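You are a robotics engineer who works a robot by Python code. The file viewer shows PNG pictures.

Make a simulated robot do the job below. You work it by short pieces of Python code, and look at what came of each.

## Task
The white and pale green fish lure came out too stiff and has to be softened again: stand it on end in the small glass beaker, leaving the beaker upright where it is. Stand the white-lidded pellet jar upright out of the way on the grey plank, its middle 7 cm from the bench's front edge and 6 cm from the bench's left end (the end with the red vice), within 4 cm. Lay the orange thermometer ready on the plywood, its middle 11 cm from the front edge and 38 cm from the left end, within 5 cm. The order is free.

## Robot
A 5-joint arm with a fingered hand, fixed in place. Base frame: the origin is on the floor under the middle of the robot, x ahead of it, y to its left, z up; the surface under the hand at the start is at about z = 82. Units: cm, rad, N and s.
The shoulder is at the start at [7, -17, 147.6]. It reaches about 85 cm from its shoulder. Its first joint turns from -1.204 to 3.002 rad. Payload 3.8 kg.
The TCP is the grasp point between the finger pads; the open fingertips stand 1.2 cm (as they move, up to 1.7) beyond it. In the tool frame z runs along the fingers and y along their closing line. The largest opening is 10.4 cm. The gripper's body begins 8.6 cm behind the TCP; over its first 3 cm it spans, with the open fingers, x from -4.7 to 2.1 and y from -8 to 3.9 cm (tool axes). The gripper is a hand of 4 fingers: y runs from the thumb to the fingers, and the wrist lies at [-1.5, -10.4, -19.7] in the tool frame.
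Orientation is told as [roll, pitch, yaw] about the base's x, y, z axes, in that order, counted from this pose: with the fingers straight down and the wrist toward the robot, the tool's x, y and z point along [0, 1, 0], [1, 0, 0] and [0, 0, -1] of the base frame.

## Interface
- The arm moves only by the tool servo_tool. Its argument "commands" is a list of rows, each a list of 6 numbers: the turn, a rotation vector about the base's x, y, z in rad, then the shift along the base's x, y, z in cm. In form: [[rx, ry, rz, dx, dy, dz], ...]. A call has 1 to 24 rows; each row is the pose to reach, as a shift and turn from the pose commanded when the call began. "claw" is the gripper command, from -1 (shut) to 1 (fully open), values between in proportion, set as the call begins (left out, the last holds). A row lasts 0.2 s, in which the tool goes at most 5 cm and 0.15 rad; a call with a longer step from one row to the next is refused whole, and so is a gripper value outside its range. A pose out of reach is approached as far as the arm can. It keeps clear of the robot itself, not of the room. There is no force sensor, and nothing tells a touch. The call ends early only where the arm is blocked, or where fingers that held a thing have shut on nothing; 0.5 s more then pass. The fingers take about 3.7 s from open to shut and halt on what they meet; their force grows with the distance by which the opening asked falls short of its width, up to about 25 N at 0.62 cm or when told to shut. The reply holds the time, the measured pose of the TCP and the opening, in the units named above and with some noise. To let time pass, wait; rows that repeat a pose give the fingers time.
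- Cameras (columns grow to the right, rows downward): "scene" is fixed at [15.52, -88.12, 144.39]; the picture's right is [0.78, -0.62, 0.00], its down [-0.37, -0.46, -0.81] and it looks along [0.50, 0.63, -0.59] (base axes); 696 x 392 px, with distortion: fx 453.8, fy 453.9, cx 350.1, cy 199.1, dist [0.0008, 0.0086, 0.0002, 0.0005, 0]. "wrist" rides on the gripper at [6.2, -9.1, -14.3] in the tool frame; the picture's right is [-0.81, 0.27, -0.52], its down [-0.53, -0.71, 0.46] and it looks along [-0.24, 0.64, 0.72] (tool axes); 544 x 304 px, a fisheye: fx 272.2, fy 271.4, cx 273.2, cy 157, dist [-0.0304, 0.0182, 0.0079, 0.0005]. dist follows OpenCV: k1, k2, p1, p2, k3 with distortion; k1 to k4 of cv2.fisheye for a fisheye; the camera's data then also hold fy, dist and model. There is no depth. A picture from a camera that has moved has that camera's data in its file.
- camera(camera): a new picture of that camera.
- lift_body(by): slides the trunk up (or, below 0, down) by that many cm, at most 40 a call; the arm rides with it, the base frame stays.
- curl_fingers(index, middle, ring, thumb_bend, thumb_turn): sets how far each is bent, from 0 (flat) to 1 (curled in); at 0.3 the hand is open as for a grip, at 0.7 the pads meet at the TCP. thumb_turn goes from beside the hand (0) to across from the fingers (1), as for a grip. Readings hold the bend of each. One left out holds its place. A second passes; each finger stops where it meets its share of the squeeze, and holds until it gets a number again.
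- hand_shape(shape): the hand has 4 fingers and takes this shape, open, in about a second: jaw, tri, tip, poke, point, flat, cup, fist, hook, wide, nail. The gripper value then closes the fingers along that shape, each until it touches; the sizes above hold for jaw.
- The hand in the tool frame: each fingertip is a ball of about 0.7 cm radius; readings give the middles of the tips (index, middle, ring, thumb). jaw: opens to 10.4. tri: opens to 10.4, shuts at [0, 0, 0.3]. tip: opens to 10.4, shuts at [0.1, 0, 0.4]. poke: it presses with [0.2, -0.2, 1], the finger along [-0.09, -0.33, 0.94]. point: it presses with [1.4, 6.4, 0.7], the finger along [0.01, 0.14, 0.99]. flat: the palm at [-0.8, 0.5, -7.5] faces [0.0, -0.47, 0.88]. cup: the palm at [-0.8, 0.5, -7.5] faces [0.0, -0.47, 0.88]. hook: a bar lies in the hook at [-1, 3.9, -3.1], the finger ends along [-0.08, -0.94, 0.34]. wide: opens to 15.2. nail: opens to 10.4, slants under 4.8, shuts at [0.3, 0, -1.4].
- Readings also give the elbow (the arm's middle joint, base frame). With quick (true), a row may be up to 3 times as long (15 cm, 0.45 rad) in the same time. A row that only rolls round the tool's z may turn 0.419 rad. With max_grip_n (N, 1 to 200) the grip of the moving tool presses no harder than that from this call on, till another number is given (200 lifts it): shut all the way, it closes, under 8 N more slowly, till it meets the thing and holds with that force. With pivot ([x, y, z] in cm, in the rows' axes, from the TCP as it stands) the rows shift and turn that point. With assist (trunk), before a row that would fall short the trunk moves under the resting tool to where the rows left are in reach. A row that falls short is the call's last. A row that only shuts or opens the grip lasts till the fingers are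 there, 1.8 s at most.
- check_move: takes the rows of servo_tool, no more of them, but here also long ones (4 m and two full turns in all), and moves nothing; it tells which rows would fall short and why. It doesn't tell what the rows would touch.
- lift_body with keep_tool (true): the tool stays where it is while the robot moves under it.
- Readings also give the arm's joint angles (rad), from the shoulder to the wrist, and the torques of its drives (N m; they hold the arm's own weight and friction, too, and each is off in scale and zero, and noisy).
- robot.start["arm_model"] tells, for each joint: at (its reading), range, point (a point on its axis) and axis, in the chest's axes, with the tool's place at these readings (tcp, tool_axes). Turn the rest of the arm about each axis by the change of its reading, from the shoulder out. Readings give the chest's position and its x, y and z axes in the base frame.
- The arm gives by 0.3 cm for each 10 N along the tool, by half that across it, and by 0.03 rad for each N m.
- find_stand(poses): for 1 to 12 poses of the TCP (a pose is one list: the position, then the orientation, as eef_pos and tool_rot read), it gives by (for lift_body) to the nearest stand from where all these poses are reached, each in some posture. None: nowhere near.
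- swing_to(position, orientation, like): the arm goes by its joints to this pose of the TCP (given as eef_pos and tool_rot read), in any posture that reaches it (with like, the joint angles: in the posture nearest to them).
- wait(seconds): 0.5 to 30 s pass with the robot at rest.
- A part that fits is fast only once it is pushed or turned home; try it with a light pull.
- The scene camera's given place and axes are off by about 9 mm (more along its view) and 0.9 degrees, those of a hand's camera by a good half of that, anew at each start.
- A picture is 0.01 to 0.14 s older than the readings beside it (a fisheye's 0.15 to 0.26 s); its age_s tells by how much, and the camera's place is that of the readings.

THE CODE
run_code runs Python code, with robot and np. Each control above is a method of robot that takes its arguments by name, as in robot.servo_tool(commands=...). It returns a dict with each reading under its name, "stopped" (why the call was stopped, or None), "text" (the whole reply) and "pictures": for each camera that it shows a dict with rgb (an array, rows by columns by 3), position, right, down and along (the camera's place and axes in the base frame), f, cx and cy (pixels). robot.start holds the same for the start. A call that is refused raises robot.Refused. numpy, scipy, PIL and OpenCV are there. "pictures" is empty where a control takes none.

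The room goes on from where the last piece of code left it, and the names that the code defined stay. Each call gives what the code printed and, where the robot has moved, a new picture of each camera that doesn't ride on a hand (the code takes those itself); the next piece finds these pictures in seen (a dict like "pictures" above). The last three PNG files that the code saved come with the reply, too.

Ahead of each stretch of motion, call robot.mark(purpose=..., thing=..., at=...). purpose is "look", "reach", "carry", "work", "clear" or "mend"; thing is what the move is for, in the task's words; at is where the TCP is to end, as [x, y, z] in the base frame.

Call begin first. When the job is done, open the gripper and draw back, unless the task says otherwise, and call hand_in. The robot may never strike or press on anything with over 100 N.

Request:
begin()

```text
The code runs in /workdir/runs/start0.
t: 0.0
eef_pos: [48.35, -35.17, 113.38]
tool_rot: [0.0, 0.0, 0.002]
opening: 10.35
shape: jaw
bend: [0.3, 0.3, 0.3, 0.3, 0.97]
fingertips: [[0.58, 5.81, 0.3], [-1.05, 5.89, 0.36], [-2.8, 5.85, 0.0], [-0.01, -5.9, 0.15]]
joint angles: [-0.923, 2.251, 0.0, 1.981, 0.0, -0.41, 2.251]
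joint torques: [11.31, 5.96, -0.95, -1.5, 0.03, -0.39, 0.14]
elbow: [25.99, -43.28, 157.9]
trunk travel left (down, up): [-92.8, 1.2]
chest position: [-0.08, -0.07, 147.57]
chest axes: [[1.0, 0.0002, -0.0001], [-0.0002, 1.0, 0.0002], [0.0001, -0.0002, 1.0]]
at 0 s; pictures: scene
```

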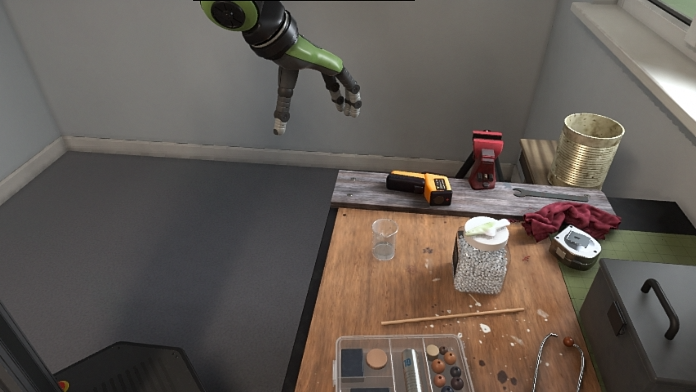

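```python
import cv2
from PIL import Image
print({k:v for k,v in robot.start.items() if k not in('pictures','text')})
s=robot.camera(camera='scene')['pictures']['scene']
w=robot.camera(camera='wrist')['pictures']['wrist']
print({k:v for k,v in s.items() if k!='rgb'})
print({k:v for k,v in w.items() if k!='rgb'})
def up(img,box=None,k=3,name='a.png'):
    im=Image.fromarray(img)
    if box: im=im.crop(box)
    im.resize((int(im.width*k),int(im.height*k)),Image.BICUBIC).save(name)
up(s['rgb'],(280,90,696,392),3.5,'a.png')
up(w['rgb'],None,2.5,'b.png')
up(s['rgb'],(350,160,530,310),7,'c.png')
```

```text
{'stopped': None, 't': 0.0, 'eef_pos': [48.35, -35.17, 113.38], 'tool_rot': [0.0, 0.0, 0.002], 'opening': 10.35, 'shape': 'jaw', 'bend': [0.3, 0.3, 0.3, 0.3, 0.97], 'fingertips': [[0.58, 5.81, 0.3], [-1.05, 5.89, 0.36], [-2.8, 5.85, 0.0], [-0.01, -5.9, 0.15]], 'joint angles': [-0.923, 2.251, 0.0, 1.981, 0.0, -0.41, 2.251], 'joint torques': [11.31, 5.96, -0.95, -1.5, 0.03, -0.39, 0.14], 'elbow': [25.99, -43.28, 157.9], 'trunk travel left (down, up)': [-92.8, 1.2], 'chest position': [-0.08, -0.07, 147.57], 'chest axes': [[1.0, 0.0002, -0.0001], [-0.0002, 1.0, 0.0002], [0.0001, -0.0002, 1.0]], 'arm_model': {'at': [-0.92415, 2.25217, 0.0, 1.98043, 0.0, -0.40928, 2.25147], 'range': [[-1.15192, 2.96706], [-0.40143, 2.56563], [0.0, 0.0], [0.03491, 2.51327], [0.0, 0.0], [-2.00713, 2.00713], [-3.00197, 3.00197]], 'point': [[6.99, -10.01, 0.01], [6.99, -16.92, 0.01], [12.11, -24.83, 3.88], [25.84, -43.29, 10.54], [31.12, -42.6, 2.62], [37.91, -36.64, -14.41], [41.23, -36.64, -18.8]], 'axis': [[0.0, -1.0, 0.0002], [-0.6026, 0.0002, 0.7981], [0.0, 0.0, 0.0], [0.6199, 0.6299, 0.4679], [0.0, 0.0, 0.0], [0.6199, 0.6299, 0.4679], [0.6024, 0.0001, -0.7982]], 'slides': [False, False, False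, False, False, False, False], 'tcp': [48.37, -35.14, -34.13], 'tool_axes': [[-0.0007, 1.0, -0.0004], [1.0, 0.0007, 0.0007], [0.0007, -0.0004, -1.0]]}}
{'position': array([ 15.52, -88.12, 144.39]), 'right': array([ 0.7831, -0.6219,  0.    ]), 'down': array([-0.3678, -0.463 , -0.8064]), 'along': array([ 0.5016,  0.6315, -0.5913]), 'f': 453.8, 'cx': 350.1, 'cy': 199.1, 'fy': 453.9, 'dist': array([0.0008, 0.0086, 0.0002, 0.0005, 0.    ]), 'model': 'radial', 'age_s': 0.031}
{'position': array([ 39.42, -29.04, 127.62]), 'right': array([ 0.2747, -0.81  ,  0.5181]), 'down': array([-0.7127, -0.5332, -0.4557]), 'along': array([ 0.6454, -0.2441, -0.7238]), 'f': 272.2, 'cx': 273.2, 'cy': 157.0, 'fy': 271.4, 'dist': array([-0.0304,  0.0182,  0.0079,  0.0005]), 'model': 'fisheye', 'age_s': 0.188}
at 0 s; pictures: a.png, b.png, c.png
```

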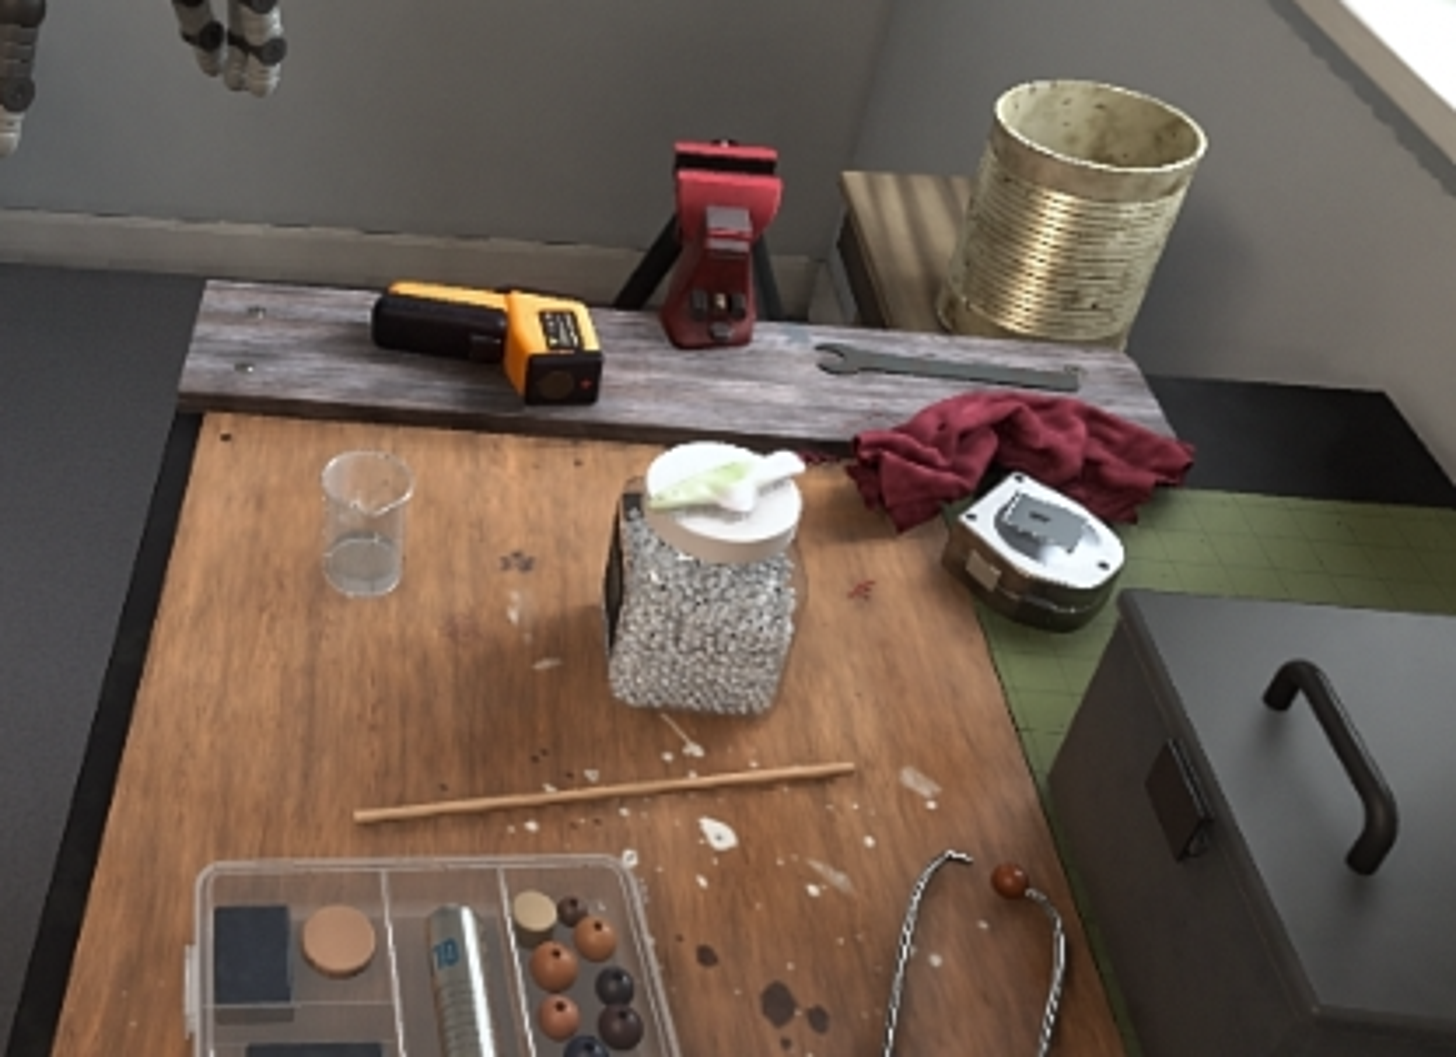

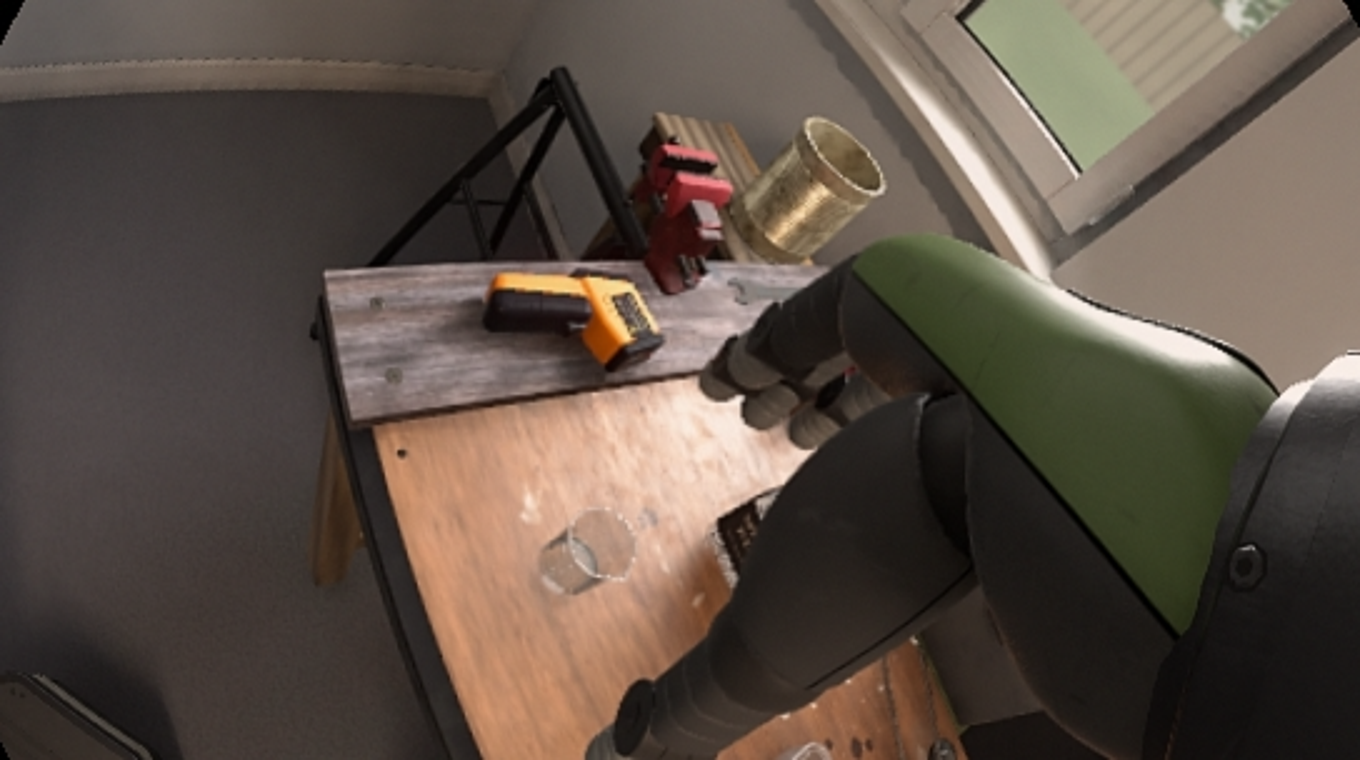

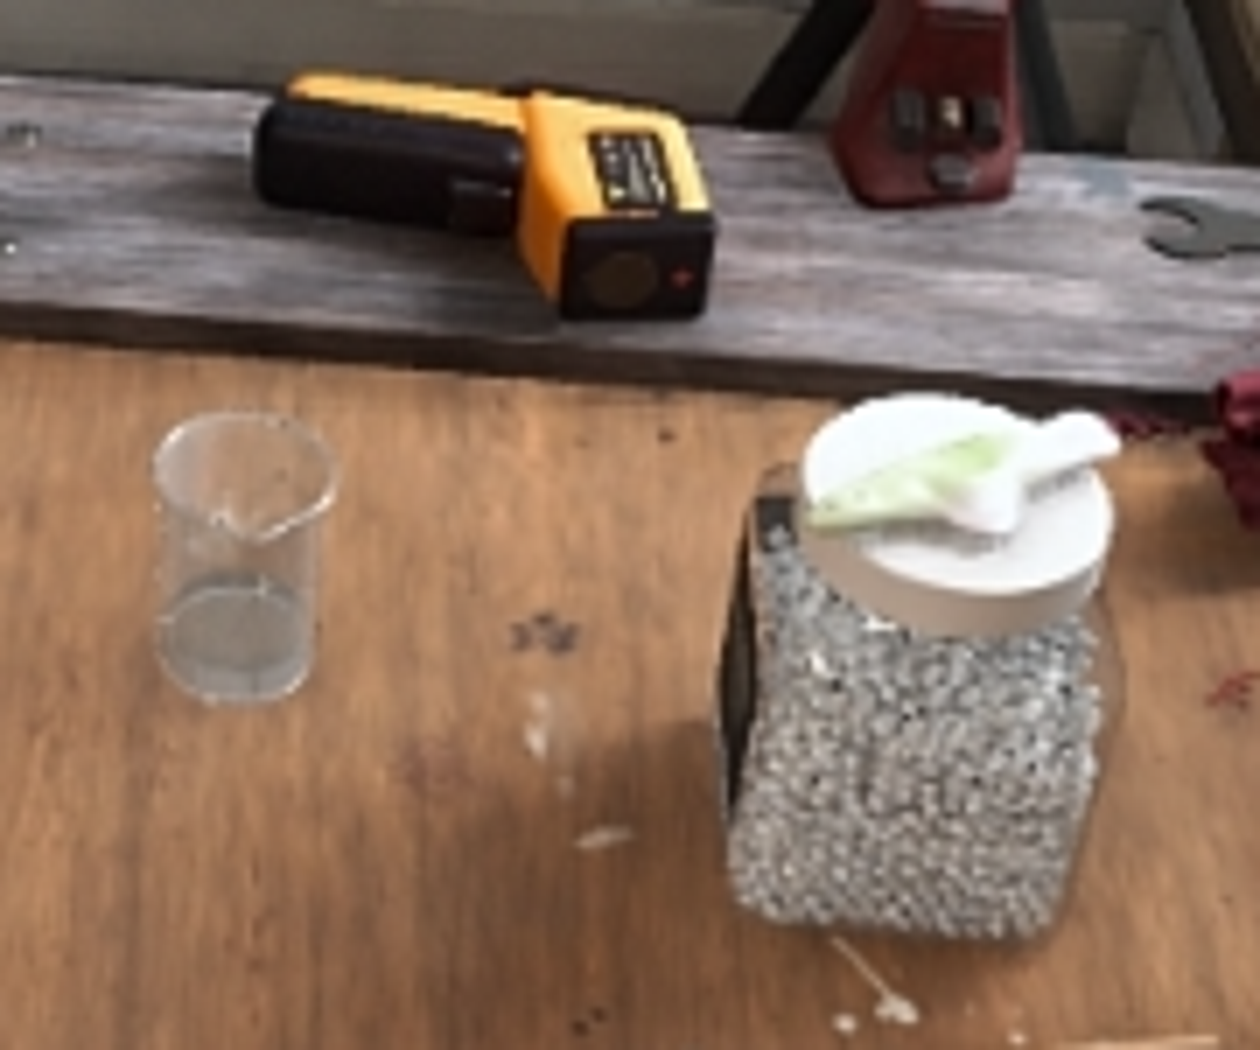

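```python
from scipy.spatial.transform import Rotation as Rot
def avg(cam,n=8):
    ps=[robot.camera(camera=cam)['pictures'][cam] for _ in range(n)]
    p=dict(ps[-1]); p['rgb']=np.clip(np.mean([q['rgb'].astype(float) for q in ps],0),0,255).astype(np.uint8)
    for k in('position','right','down','along'): p[k]=np.mean([q[k] for q in ps],0)
    return p
def KM(p): return np.array([[p['f'],0,p['cx']],[0,p['fy'],p['cy']],[0,0,1.]])
def RM(p): return np.array([p['right'],p['down'],p['along']])
def ray(p,uv):
    a=np.array(uv,float).reshape(1,1,2)
    if p['model']=='fisheye': x=cv2.fisheye.undistortPoints(a,KM(p),np.array(p['dist']))[0,0]
    else: x=cv2.undistortPoints(a,KM(p),np.array(p['dist']))[0,0]
    d=RM(p).T@np.array([x[0],x[1],1]); return d/np.linalg.norm(d)
def onz(p,uv,z):
    d=ray(p,uv); o=np.array(p['position']); return o+d*(z-o[2])/d[2]
def proj(p,P):
    P=np.atleast_2d(np.array(P,float)); c=(P-p['position'])@RM(p).T
    if p['model']=='fisheye': u=cv2.fisheye.projectPoints(c.reshape(-1,1,3),np.zeros(3),np.zeros(3),KM(p),np.array(p['dist']))[0]
    else: u=cv2.projectPoints(c.reshape(-1,1,3),np.zeros(3),np.zeros(3),KM(p),np.array(p['dist']))[0]
    return u.reshape(-1,2)
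def tri(*obs):
    A=np.zeros((3,3));b=np.zeros(3)
    for p,uv in obs:
        d=ray(p,uv);M=np.eye(3)-np.outer(d,d);A+=M;b+=M@p['position']
    X=np.linalg.solve(A,b)
    e=[np.linalg.norm(np.cross(X-p['position'],ray(p,uv))) for p,uv in obs]
    return X.round(2),np.round(e,2)
from PIL import ImageDraw
def grid(p,box,k,name,step=10,pts=None,lines=None,gamma=1):
    img=p['rgb']
    if gamma!=1: img=(255*(img/255.)**gamma).astype(np.uint8)
    im=Image.fromarray(img).crop(box); im=im.resize((int(im.width*k),int(im.height*k)),Image.BICUBIC)
    d=ImageDraw.Draw(im)
    f=lambda u,v:((u-box[0]+.5)*k,(v-box[1]+.5)*k)
    if step:
      for u in range((box[0]//step+1)*step,box[2],step):
        x=f(u,0)[0]; d.line([(x,0),(x,8)],fill='yellow'); d.text((x-8,10),str(u),fill='yellow')
        for v in range((box[1]//step+1)*step,box[3],step):
            y=f(0,v)[1]; d.ellipse([x-1,y-1,x+1,y+1],fill='cyan')
      for v in range((box[1]//step+1)*step,box[3],step):
        y=f(0,v)[1]; d.line([(0,y),(8,y)],fill='yellow'); d.text((10,y-5),str(v),fill='yellow')
    if pts is not None:
        for u,v in proj(p,pts):
            x,y=f(u,v); d.ellipse([x-2,y-2,x+2,y+2],fill='red')
    if lines is not None:
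        for L in lines:
            d.line([f(u,v) for u,v in proj(p,L)],fill='lime')
    im.save(name)
np.set_printoptions(suppress=True,precision=3)
S0=avg('scene');W0=avg('wrist')
grid(S0,(320,150,520,270),7,'a.png')
grid(W0,(115,85,315,250),6.5,'b.png')
grid(S0,(440,205,525,300),12,'c.png')
```

```text
at 0 s; pictures: a.png, b.png, c.png
```

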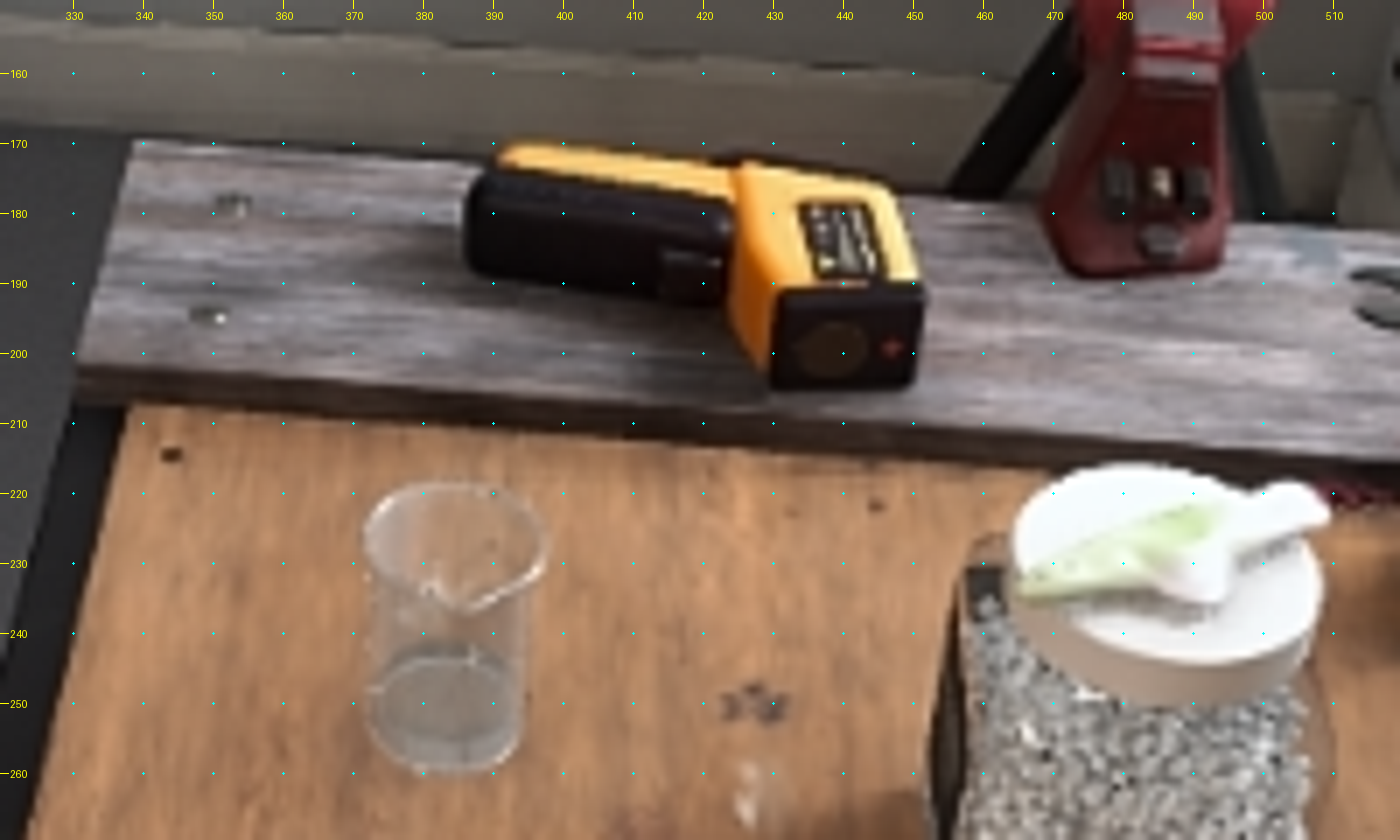

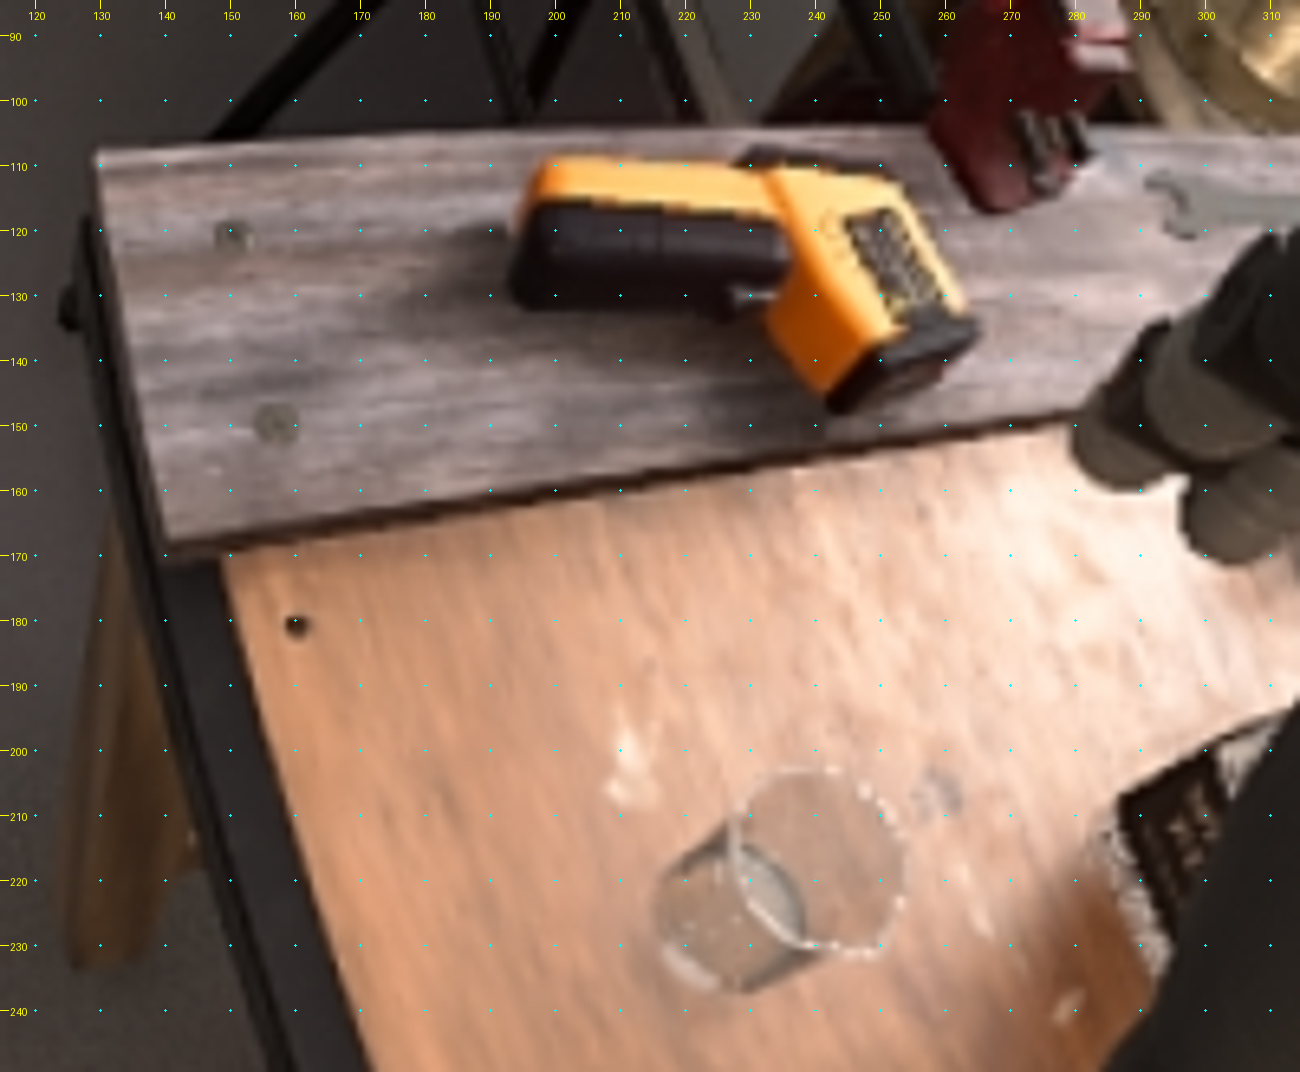

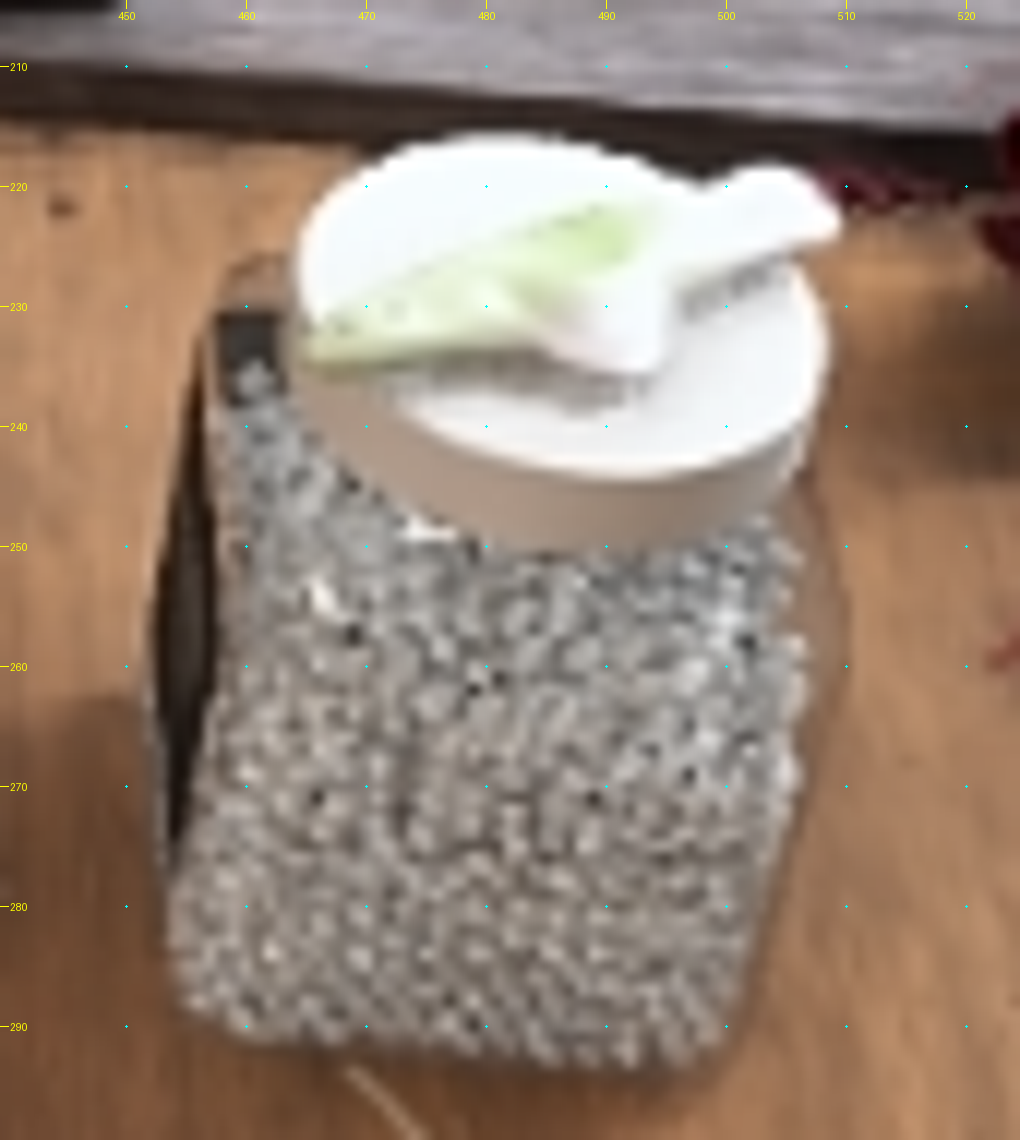

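```python
L={'plankFL':((338.4,169.6),(129.3,107.6)),'plankFR':((330.3,201.7),(140,167.7)),'screw1':((353,178.6),(150.3,120.8)),'screw2':((349.5,194.6),(157,149.7)),
'hole':((344,214.4),(160.2,180.8)),'stain':((427.3,250.3),(259,206.8)),'beakertop':((384.5,227),(240.2,216.5)),'beakerbot':((383,252.5),(226,226.5)),
'th_front_top_r':((451.3,190.3),(264.7,134.3)),'th_front_bot_l':((429.7,204.8),(243,148)),'th_handle_top':((392.5,170.5),(199,109)),'th_neck':((425,173),(232,110.7)),'label':((440,184),(252,124.7)),'spot':((435.5,279.3),(279,239.5))}
for k,(a,b) in L.items(): print(k,*tri((S0,a),(W0,b)),onz(S0,a,82),onz(W0,b,82))
# fingertips check
R0=np.array([[0,1,0],[1,0,0],[0,0,-1.]]).T
def Rtool(rpy): return Rot.from_euler('xyz',rpy).as_matrix()@R0
st=robot.start
tips=np.array(st['eef_pos'])+np.array(st['fingertips'])@Rtool(st['tool_rot']).T
grid(S0,(250,60,390,150),9,'a.png',pts=tips)
grid(W0,(200,100,400,304),5,'b.png',pts=tips)
```

```text
plankFL [ 70.01 -13.06  84.32] [1.43 1.43] [74.023 -9.667 82.   ] [ 69.908 -12.079  82.   ]
plankFR [ 60.63 -22.32  84.5 ] [1.43 1.43] [ 64.237 -19.441  82.   ] [ 60.279 -21.554  82.   ]
screw1 [ 70.42 -18.18  84.12] [1.48 1.48] [ 74.35 -15.21  82.  ] [ 70.118 -17.469  82.   ]
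screw2 [ 65.68 -22.84  84.32] [1.42 1.42] [ 69.45  -19.996  82.   ] [ 65.426 -22.21   82.   ]
hole [ 61.24 -26.48  83.2 ] [1.4 1.4] [ 63.807 -25.148  82.   ] [ 60.307 -26.027  82.   ]
stain [ 67.48 -45.62  82.85] [1.21 1.21] [ 69.777 -44.815  82.   ] [ 66.617 -45.436  82.   ]
beakertop [ 60.06 -40.77  89.54] [1.23 1.23] [ 67.93 -34.    82.  ] [ 62.55  -42.528  82.   ]
beakerbot [ 59.94 -40.85  83.29] [1.22 1.22] [ 62.356 -39.75   82.   ] [ 59.215 -40.717  82.   ]
th_front_top_r [ 80.86 -39.32  87.68] [1.28 1.28] [ 89.576 -33.73   82.   ] [ 84.701 -40.351  82.   ]
th_front_bot_l [ 77.05 -37.06  84.37] [1.24 1.24] [ 81.321 -34.525  82.   ] [ 77.429 -37.137  82.   ]
th_handle_top [ 77.16 -24.84  86.99] [1.27 1.27] [ 84.54  -18.564  82.   ] [ 79.924 -24.191  82.   ]
th_neck [ 81.76 -30.71  87.3 ] [1.34 1.34] [ 90.164 -24.52   82.   ] [ 85.195 -30.703  82.   ]
label [ 81.21 -35.92  87.44] [1.17 1.17] [ 89.454 -30.232  82.   ] [ 85.007 -36.535  82.   ]
spot [ 62.95 -52.01  83.  ] [1.16 1.16] [ 65.173 -51.322  82.   ] [ 62.194 -51.949  82.   ]
at 0 s; pictures: a.png, b.png
```

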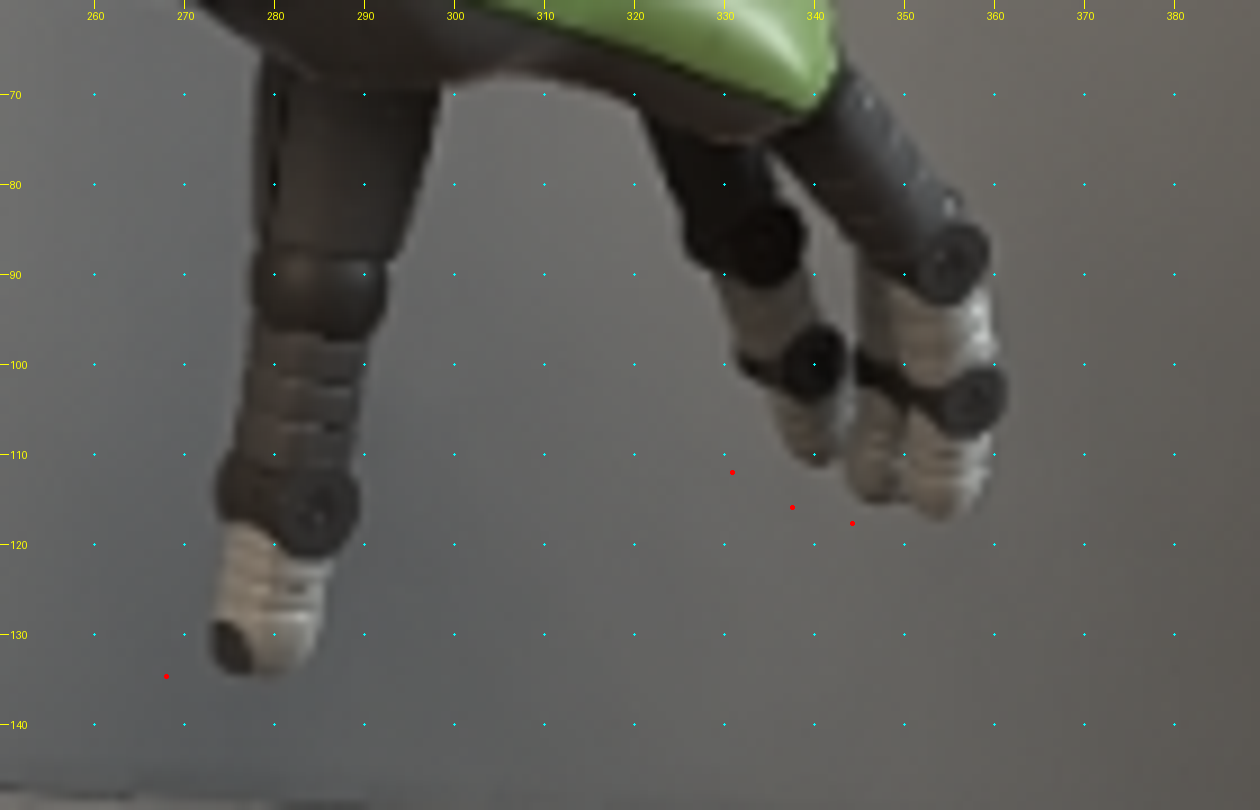

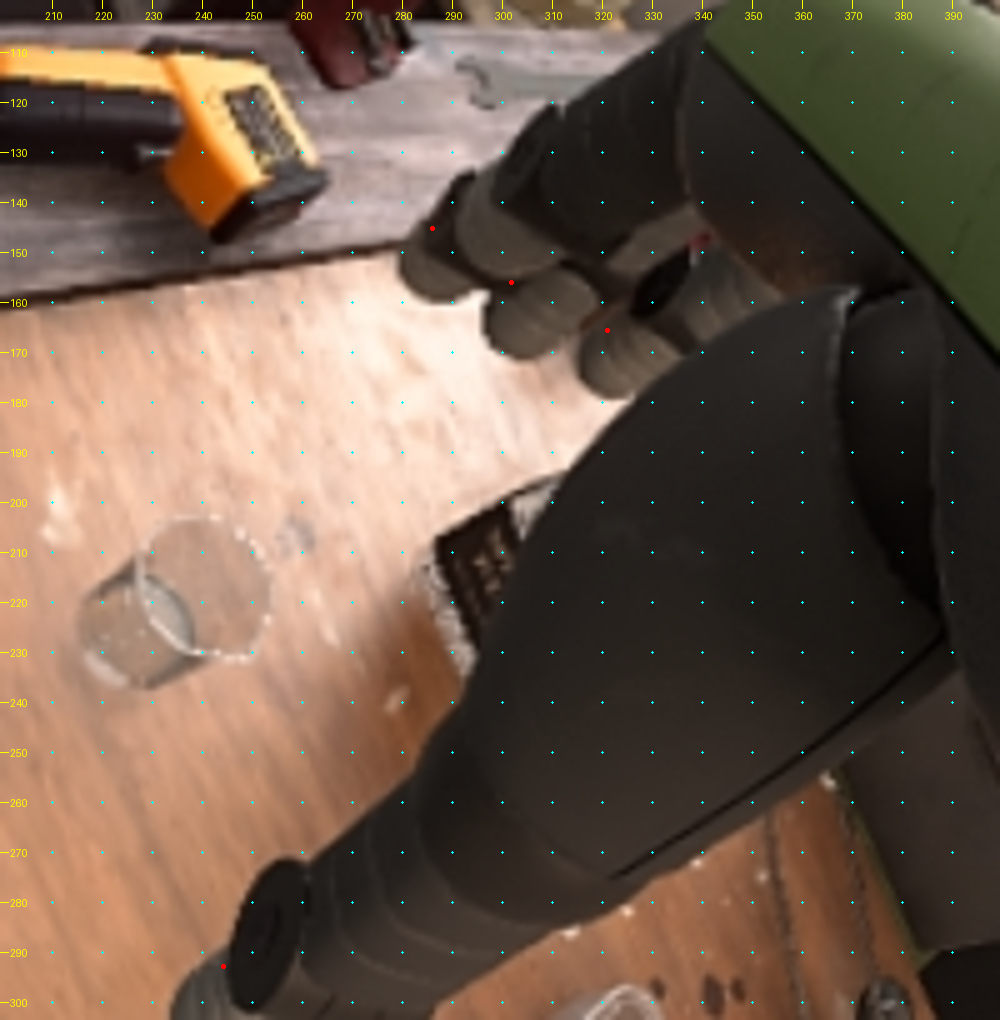

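```python
from scipy.optimize import least_squares
def corr(p,x):
    q=dict(p); R=RM(p); q['position']=p['position']+R.T@x[3:6]
    U,_,Vt=np.linalg.svd(R); R=U@Vt
    R2=Rot.from_rotvec(x[:3]).as_matrix()@R
    q['right'],q['down'],q['along']=R2; return q
PIC={'S0':S0,'W0':W0}
OBS=[] # (pic, name, uv, sigma)
for k,(a,b) in L.items():
    sg=0.5 if k in('plankFL','plankFR','screw1','screw2','hole') else 1.0
    OBS+= [('S0',k,a,sg),('W0',k,b,sg)]
KN=[('S0',tips[0],(339.8,107.3),1),('S0',tips[1],(347.3,111.5),1),('S0',tips[2],(354,113),1),('S0',tips[3],(279,129.7),1),
('W0',tips[0],(287.7,151.5),1),('W0',tips[1],(304.3,163),1),('W0',tips[2],(323.3,171),1)]
ZP={'hole':'ply','stain':'ply','spot':'ply','plankFL':'plank','plankFR':'plank','screw1':'plank','screw2':'plank'}
CAL={'S':np.zeros(6),'W':np.zeros(6)}
def C(n): return corr(PIC[n],CAL[n[0]])
def bundle(verbose=True):
    names=sorted({o[1] for o in OBS})
    names=[n for n in names if sum(o[1]==n for o in OBS)>1]
    P0=[tri(*[(C(o[0]),o[2]) for o in OBS if o[1]==n])[0] for n in names]
    x0=np.r_[CAL['S'],CAL['W'],82,83.5,np.ravel(P0)]
    def res(x,lab=False):
        cs={n:corr(p,x[:6] if n[0]=='S' else x[6:12]) for n,p in PIC.items()}
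        P=dict(zip(names,x[14:].reshape(-1,3))); r=[];l=[]
        for pn,n,uv,sg in OBS:
            if n in P: e=(proj(cs[pn],P[n])[0]-uv); r+=list(e/sg); l.append((pn,n,e))
        for pn,X,uv,sg in KN: e=(proj(cs[pn],X)[0]-uv); r+=list(e/sg); l.append((pn,'known',e))
        for n,t in ZP.items():
            if n in P: r.append((P[n][2]-(x[12] if t=='ply' else x[13]))/0.08)
        r+=list(x[:3]/0.011)+list(x[3:6]/[.6,.6,.9])+list(x[6:9]/0.007)+list(x[9:12]/0.35)+[(x[12]-82)/0.5]
        return l if lab else np.array(r)
    s=least_squares(res,x0,loss='soft_l1',f_scale=2)
    CAL['S']=s.x[:6];CAL['W']=s.x[6:12]
    P=dict(zip(names,s.x[14:].reshape(-1,3)))
    if verbose:
        print(CAL,s.x[12:14],s.cost)
        for n in names: print(n,P[n].round(2))
        print([(a,b,e.round(1)) for a,b,e in res(s.x,True) if np.abs(e).max()>1.2])
    return P
P=bundle()
```

```text
{'S': array([ 0.011,  0.016,  0.   , -0.37 ,  0.076, -0.755]), 'W': array([-0.005, -0.   , -0.003, -0.155, -0.39 ,  0.224])} [82.105 83.48 ] 5.837469918937745
beakerbot [ 59.65 -40.19  82.34]
beakertop [ 59.72 -40.12  88.81]
hole [ 60.93 -25.6   82.11]
label [ 80.39 -35.26  87.22]
plankFL [ 69.56 -12.12  83.49]
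plankFR [ 60.27 -21.38  83.47]
screw1 [ 69.85 -17.39  83.48]
screw2 [ 65.26 -22.    83.48]
spot [ 62.74 -51.45  82.1 ]
stain [ 67.17 -44.98  82.1 ]
th_front_bot_l [ 76.45 -36.37  83.94]
th_front_top_r [ 80.16 -38.64  87.37]
th_handle_top [ 76.28 -24.26  86.81]
th_neck [ 80.84 -30.1   87.13]
[]
at 0 s; pictures: none, as the robot has not moved
```

```python
S=C('S0');W=C('W0')
for uv in[(329.7,207.5),(321,243),(282,391)]: print('front',onz(S,uv,82))
for uv in[(337.6,207.7),(323.5,268),(295.5,391)]: print('ply',onz(S,uv,82))
for uv in[(338.4,169.6),(460,178.5),(515,183),(601,190.5)]: print('left',onz(S,uv,83.5))
O=P['plankFL'][:2]
eL=(P['plankFR']-P['plankFL'])[:2]; eL/=np.linalg.norm(eL); print(eL)
def ortho(p,z,name,xr=(25,115),yr=(-95,-5),k=12):
    xs=np.arange(xr[1],xr[0],-1/k); ys=np.arange(yr[1],yr[0],-1/k)
    X,Y=np.meshgrid(xs,ys,indexing='ij'); uv=proj(p,np.c_[X.ravel(),Y.ravel(),np.full(X.size,z)]).astype(np.float32).reshape(*X.shape,2)
    im=Image.fromarray(cv2.remap(p['rgb'],uv[...,0],uv[...,1],cv2.INTER_CUBIC)); d=ImageDraw.Draw(im)
    stp=5 if k<30 else 1
    for x in range(int(xr[0]),int(xr[1])+1):
        if x%stp: continue
        d.text((2,(xr[1]-x)*k-5),str(x),fill='yellow')
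        for y in range(int(yr[0]),int(yr[1])+1):
            if y%stp: continue
            a,b=(yr[1]-y)*k,(xr[1]-x)*k; d.ellipse([a-1,b-1,a+1,b+1],fill='cyan'); d.text((a-8,2),str(y),fill='yellow')
    im.save(name)
ortho(S,82.1,'a.png');ortho(W,82.1,'b.png')
for uv in [(455,290),(499,293.5),(460,291.5),(495,294)]: print('jarbottom',onz(S,uv,82.1))
for z in(92,93,94,95,96,97): print(z,[onz(S,uv,z).round(1) for uv in[(486.3,230),(464.3,227),(508.4,233),(465,234),(508,221)]])
print(onz(W,(283,213),82.1),onz(W,(293,235),82.1))
```

```text
front [ 60.029 -21.493  82.   ]
front [ 51.75  -29.982  82.   ]
front [ 28.807 -52.929  82.   ]
ply [ 61.38  -22.658  82.   ]
ply [ 48.082 -36.103  82.   ]
ply [ 30.379 -54.158  82.   ]
left [ 69.493 -12.072  83.5  ]
left [ 89.883 -33.258  83.5  ]
left [ 98.508 -42.51   83.5  ]
left [111.256 -56.47   83.5  ]
[-0.708 -0.706]
jarbottom [ 63.58  -55.457  82.1  ]
jarbottom [ 69.141 -60.874  82.1  ]
jarbottom [ 64.017 -56.253  82.1  ]
jarbottom [ 68.484 -60.507  82.1  ]
92 [array([ 70.8, -54.6,  92. ]), array([ 68.4, -51.7,  92. ]), array([ 73.2, -57.5,  92. ]), array([ 67., -53.,  92.]), array([ 75.8, -55.4,  92. ])]
93 [array([ 69.7, -55.3,  93. ]), array([ 67.3, -52.4,  93. ]), array([ 72.1, -58.1,  93. ]), array([ 66. , -53.7,  93. ]), array([ 74.7, -56.1,  93. ])]
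94 [array([ 68.7, -55.9,  94. ]), array([ 66.3, -53.1,  94. ]), array([ 70.9, -58.7,  94. ]), array([ 65. , -54.4,  94. ]), array([ 73.5, -56.7,  94. ])]
95 [array([ 67.6, -56.5,  95. ]), array([ 65.3, -53.8,  95. ]), array([ 69.8, -59.3,  95. ]), array([ 64., -55.,  95.]), array([ 72.4, -57.3,  95. ])]
96 [array([ 66.5, -57.2,  96. ]), array([ 64.3, -54.5,  96. ]), array([ 68.7, -59.9,  96. ]), array([ 63.1, -55.7,  96. ]), array([ 71.2, -57.9,  96. ])]
97 [array([ 65.5, -57.8,  97. ]), array([ 63.3, -55.2,  97. ]), array([ 67.6, -60.5,  97. ]), array([ 62.1, -56.4,  97. ]), array([ 70.1, -58.6,  97. ])]
[ 68.843 -50.547  82.1  ] [ 65.27 -54.32  82.1 ]
at 0 s; pictures: a.png, b.png
```

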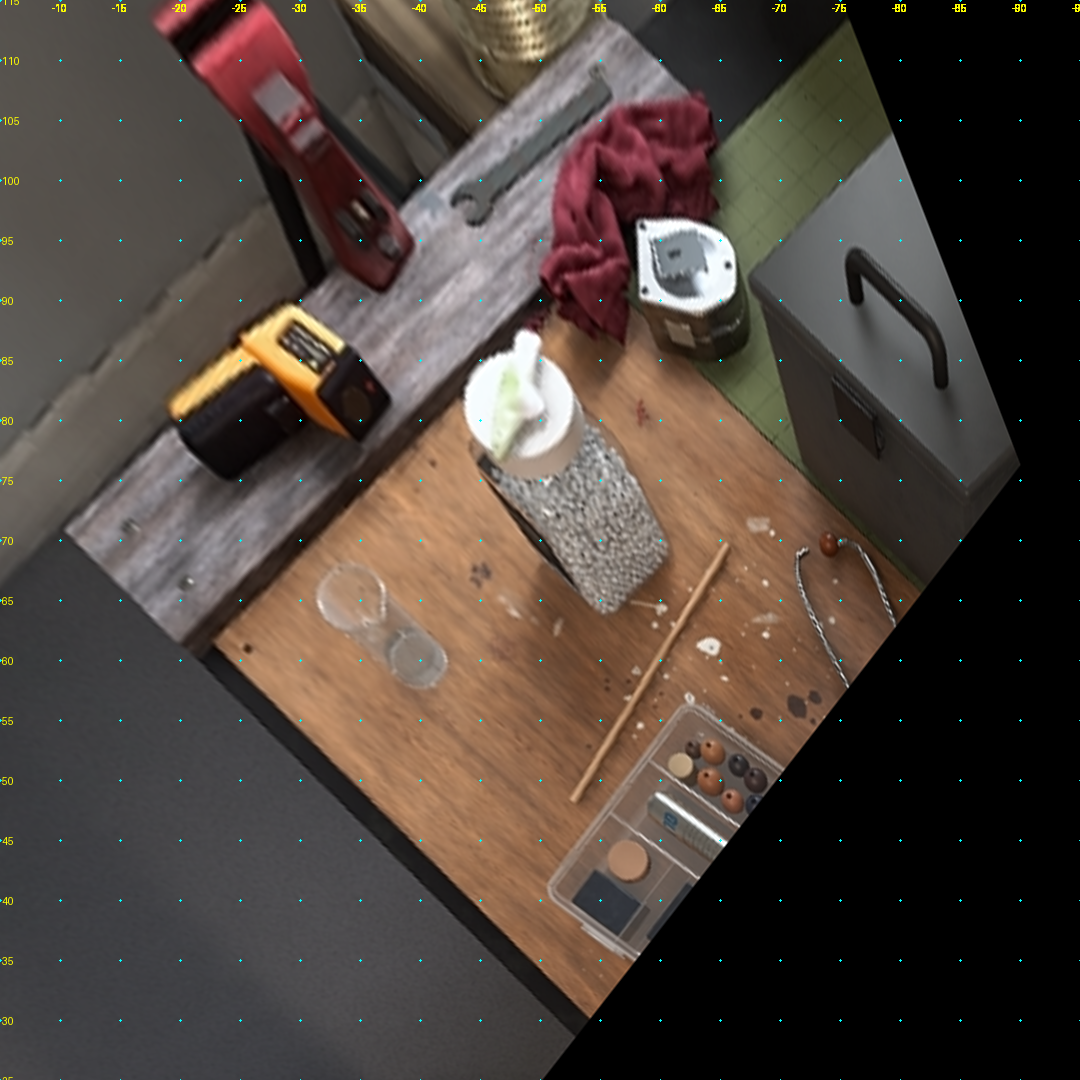

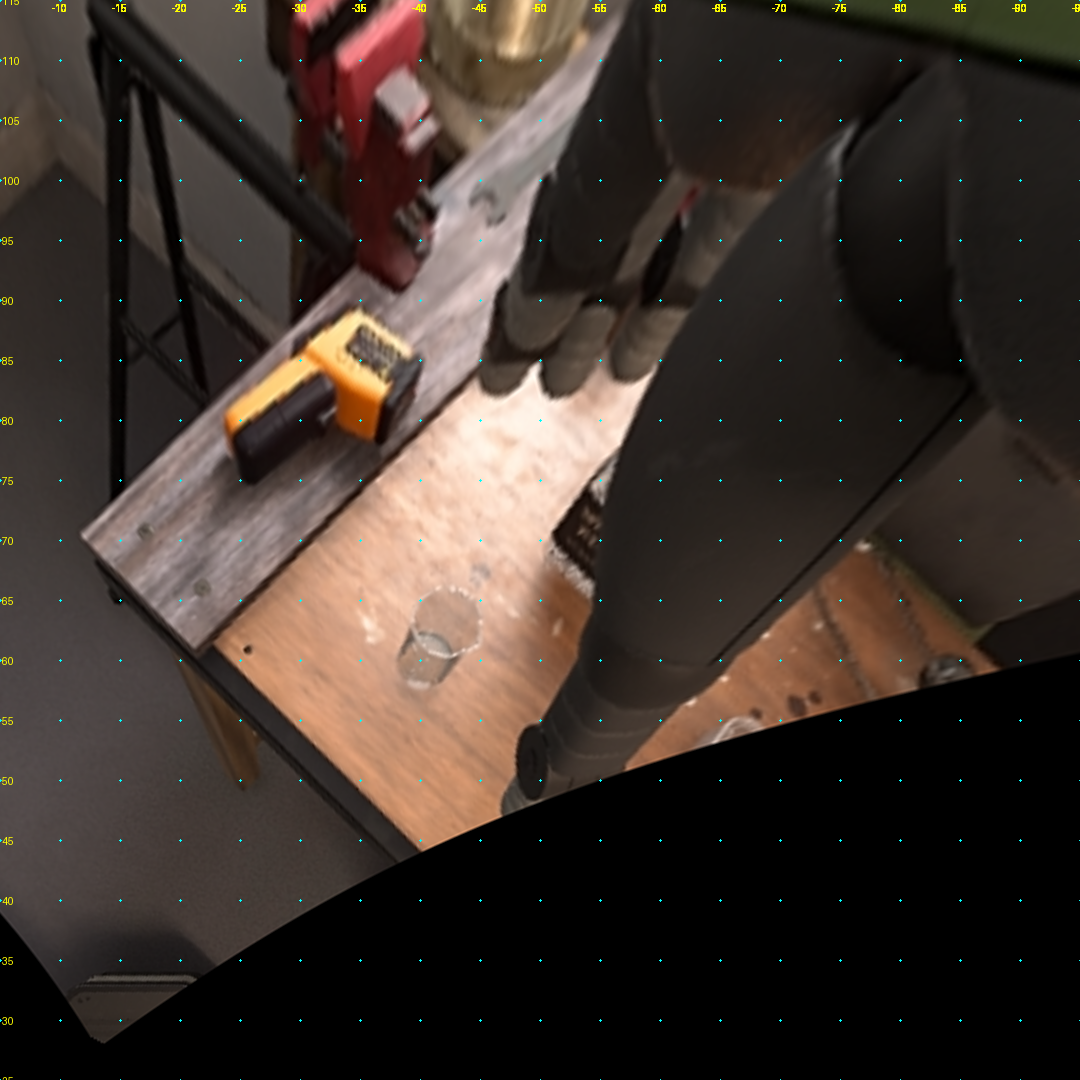

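```python
am=robot.start['arm_model']; IDX=[0,1,3,5,6]
QA=np.array(am['at'])[IDX]; RG=np.array(am['range'])[IDX]; PT=np.array(am['point'])[IDX]; AX=np.array(am['axis'])[IDX]; AX/=np.linalg.norm(AX,axis=1)[:,None]
TA=np.array(am['tool_axes']).T; U,_,Vt=np.linalg.svd(TA); TA=U@Vt
def rod(a,t):
    K=np.array([[0,-a[2],a[1]],[a[2],0,-a[0]],[-a[1],a[0],0]]); return np.eye(3)+np.sin(t)*K+(1-np.cos(t))*K@K
def fk(q,full=False):
    R=np.eye(3);t=np.array([-0.05,-0.05,q[5]]);js=[]
    for i in range(5):
        js.append(R@PT[i]+t)
        Ri=rod(AX[i],q[i]-QA[i]); t=t+R@(PT[i]-Ri@PT[i]); R=R@Ri
    p=R@np.array(am['tcp'])+t
    return (p,R@TA,np.array(js)) if full else (p,R@TA)
LO=np.r_[RG[:,0]+0.03,100];HI=np.r_[RG[:,1]-0.03,148.5]
def rv(R): return cv2.Rodrigues(R)[0].ravel()
def rpy(R): return Rot.from_matrix(R@R0.T).as_euler('xyz')
Q0=np.r_[QA,147.57]
def ik(p,R,q0=Q0):
    f=lambda q:(lambda a:np.r_[a[0]-p,20*rv(a[1]@R.T)])(fk(q))
    s=least_squares(f,np.clip(q0,LO+1e-4,HI-1e-4),bounds=(LO,HI),x_scale=[1,1,1,1,1,50],max_nfev=60); return s.x,np.linalg.norm(s.fun)
rng=np.random.default_rng(0)
def ikall(p,R,n=8):
    out=[];best=1e9
    for i in range(n):
        q,e=ik(p,R,Q0 if i==0 else LO+(HI-LO)*rng.random(6)); best=min(best,e)
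        if e<0.05 and not any(np.abs(q-o).max()<0.1 for o in out): out.append(q)
    return out,best
print(fk(Q0,True))
Rz=lambda a:rod([0,0,1],np.radians(a));Ry=lambda a:rod([0,1,0],np.radians(a));Rx=lambda a:rod([1,0,0],np.radians(a))
import time;t0=time.time()
for yaw in(75,-105):
  for tilt in(-60,-45,-30,-15,0,15,30,45,60):
    R=Rz(yaw)@R0@Ry(tilt)
    o,b=ikall(np.array([68,-56.5,96]),R,6); print(yaw,tilt,R[:,2].round(2),[x.round(2) for x in o],round(b,1))
print(time.time()-t0)
```

```text
(array([ 48.32, -35.19, 113.44]), array([[-0.001,  1.   ,  0.001],
       [ 1.   ,  0.001, -0.   ],
       [-0.   ,  0.001, -1.   ]]), array([[  6.94, -10.06, 147.58],
       [  6.94, -16.97, 147.58],
       [ 25.79, -43.34, 158.11],
       [ 37.86, -36.69, 133.16],
       [ 41.18, -36.69, 128.77]]))
75 -60 [ 0.84 -0.22 -0.5 ] [] 8.4
75 -45 [ 0.68 -0.18 -0.71] [] 8.3
75 -30 [ 0.48 -0.13 -0.87] [] 9.2
75 -15 [ 0.25 -0.07 -0.97] [] 10.8
75 0 [ 0.  0. -1.] [] 12.9
75 15 [-0.25  0.07 -0.97] [] 15.5
75 30 [-0.48  0.13 -0.87] [] 18.4
75 45 [-0.68  0.18 -0.71] [] 21.7
75 60 [-0.84  0.22 -0.5 ] [] 25.0
-105 -60 [-0.84  0.22 -0.5 ] [] 23.0
-105 -45 [-0.68  0.18 -0.71] [] 19.2
-105 -30 [-0.48  0.13 -0.87] [] 15.6
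-105 -15 [-0.25  0.07 -0.97] [] 12.1
-105 0 [ 0.  0. -1.] [] 8.9
-105 15 [ 0.25 -0.07 -0.97] [] 6.3
-105 30 [ 0.48 -0.13 -0.87] [] 4.4
-105 45 [ 0.68 -0.18 -0.71] [] 3.4
-105 60 [ 0.84 -0.22 -0.5 ] [] 3.1
1.7571678161621094
at 0 s; pictures: none, as the robot has not moved
```

```python
pl=np.array([68,-56.5,96])
for yaw in(-105,-95,-85,-75,45,55,65):
  for lean in(-30,-15,0,15):
    row=[]
    for tilt in(0,15,30,45,60,75):
        R=Rz(yaw)@Ry(lean)@R0@Ry(tilt if yaw<0 else -tilt)
        o,b=ikall(pl,R,4); row.append(round(b,1) if not o else 'h%d'%o[0][5])
    print(yaw,lean,R[:,1].round(2),*row)
R=Rz(-105)@R0@Ry(45);print(ik(pl,R))
print(RG)
print(robot.find_stand(poses=[list(pl)+list(rpy(R))]))
```

```text
-105 -30 [-0.22 -0.84  0.5 ] 15.9 13.3 10.9 8.8 7.3 4.2
-105 -15 [-0.25 -0.93  0.26] 12.3 9.8 7.8 6.3 5.3 5.1
-105 0 [-0.26 -0.97  0.  ] 8.9 6.3 4.4 3.4 3.1 3.6
-105 15 [-0.25 -0.93 -0.26] 6.5 3.3 0.9 0.1 0.4 1.6
-95 -30 [-0.08 -0.86  0.5 ] 13.9 10.9 8.2 5.8 4.1 4.1
-95 -15 [-0.08 -0.96  0.26] 10.6 7.8 5.4 3.6 2.4 1.9
-95 0 [-0.09 -1.    0.  ] 7.7 4.6 2.3 0.9 0.2 0.6
-95 15 [-0.08 -0.96 -0.26] 5.9 2.4 h131 h138 h132 h114
-85 -30 [ 0.08 -0.86  0.5 ] 11.6 8.3 5.3 2.8 0.9 1.6
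-85 -15 [ 0.08 -0.96  0.26] 8.8 5.6 2.9 0.7 h106 h101
-85 0 [ 0.09 -1.    0.  ] 6.3 2.9 13.8 h131 h127 h115
-85 15 [ 0.08 -0.96 -0.26] 5.2 1.6 1.1 2.2 h117 h107
-75 -30 [ 0.22 -0.84  0.5 ] 9.1 9.2 2.4 h102 1.2 h104
-75 -15 [ 0.25 -0.93  0.26] 6.8 3.3 0.3 h125 h102 h116
-75 0 [ 0.26 -0.97  0.  ] 4.8 1.1 0.1 0.8 h106 1.0
-75 15 [ 0.25 -0.93 -0.26] 4.5 6.7 h100 2.9 h107 0.6
45 -30 [0.61 0.61 0.5 ] 13.9 11.2 9.2 8.0 5.7 2.1
45 -15 [0.68 0.68 0.26] 11.9 9.0 6.7 5.4 5.5 3.7
45 0 [0.71 0.71 0.  ] 9.9 6.8 4.2 2.6 2.7 4.3
45 15 [ 0.68  0.68 -0.26] 8.4 5.1 2.2 h101 h101 1.6
55 -30 [0.5  0.71 0.5 ] 15.8 13.1 11.0 9.4 8.0 4.6
55 -15 [0.55 0.79 0.26] 13.6 10.8 8.7 7.4 7.3 6.4
55 0 [0.57 0.82 0.  ] 11.1 8.3 6.0 4.7 4.8 6.3
55 15 [ 0.55  0.79 -0.26] 9.0 5.9 3.4 1.8 1.9 3.8
65 -30 [0.37 0.78 0.5 ] 17.7 15.0 12.7 10.9 9.3 6.7
65 -15 [0.41 0.88 0.26] 15.0 12.5 10.5 9.3 8.8 8.2
65 0 [0.42 0.91 0.  ] 12.1 9.6 7.6 6.6 6.7 7.7
65 15 [ 0.41  0.88 -0.26] 9.5 6.7 4.6 3.5 3.9 5.6
(array([  0.839,   0.674,   1.233,  -1.352,   1.693, 112.2  ]), np.float64(3.3954918883793264))
[[-1.152  2.967]
 [-0.401  2.566]
 [ 0.035  2.513]
 [-2.007  2.007]
 [-3.002  3.002]]
{'stopped': None, 'text': 'by: None', 'by': None, 'pictures': {}}
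at 0 s; pictures: scene
```

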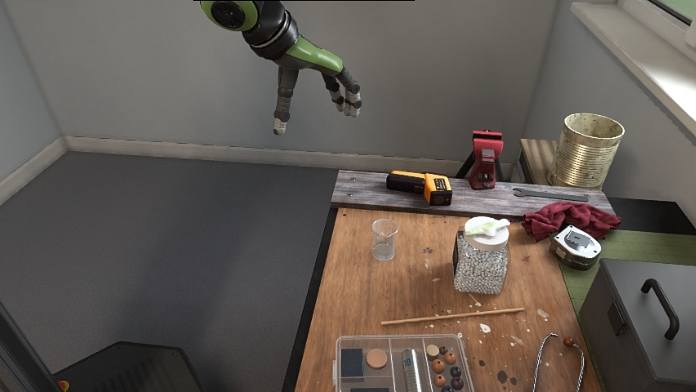

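```python
ortho(S,87.0,'a.png',(66,90),(-44,-18),36);ortho(W,87.0,'b.png',(66,90),(-44,-18),36)
grid(W,(185,95,275,155),14,'c.png',gamma=0.6)
for a,b in[((388,188),(195,131.5)),((414,191.5),(224,133))]: print(tri((S,a),(W,b)))
```

```text
(array([ 73.3 , -26.08,  84.02]), array([0.05, 0.05]))
(array([ 76.57, -31.25,  84.56]), array([0.03, 0.03]))
at 0 s; pictures: a.png, b.png, c.png
```

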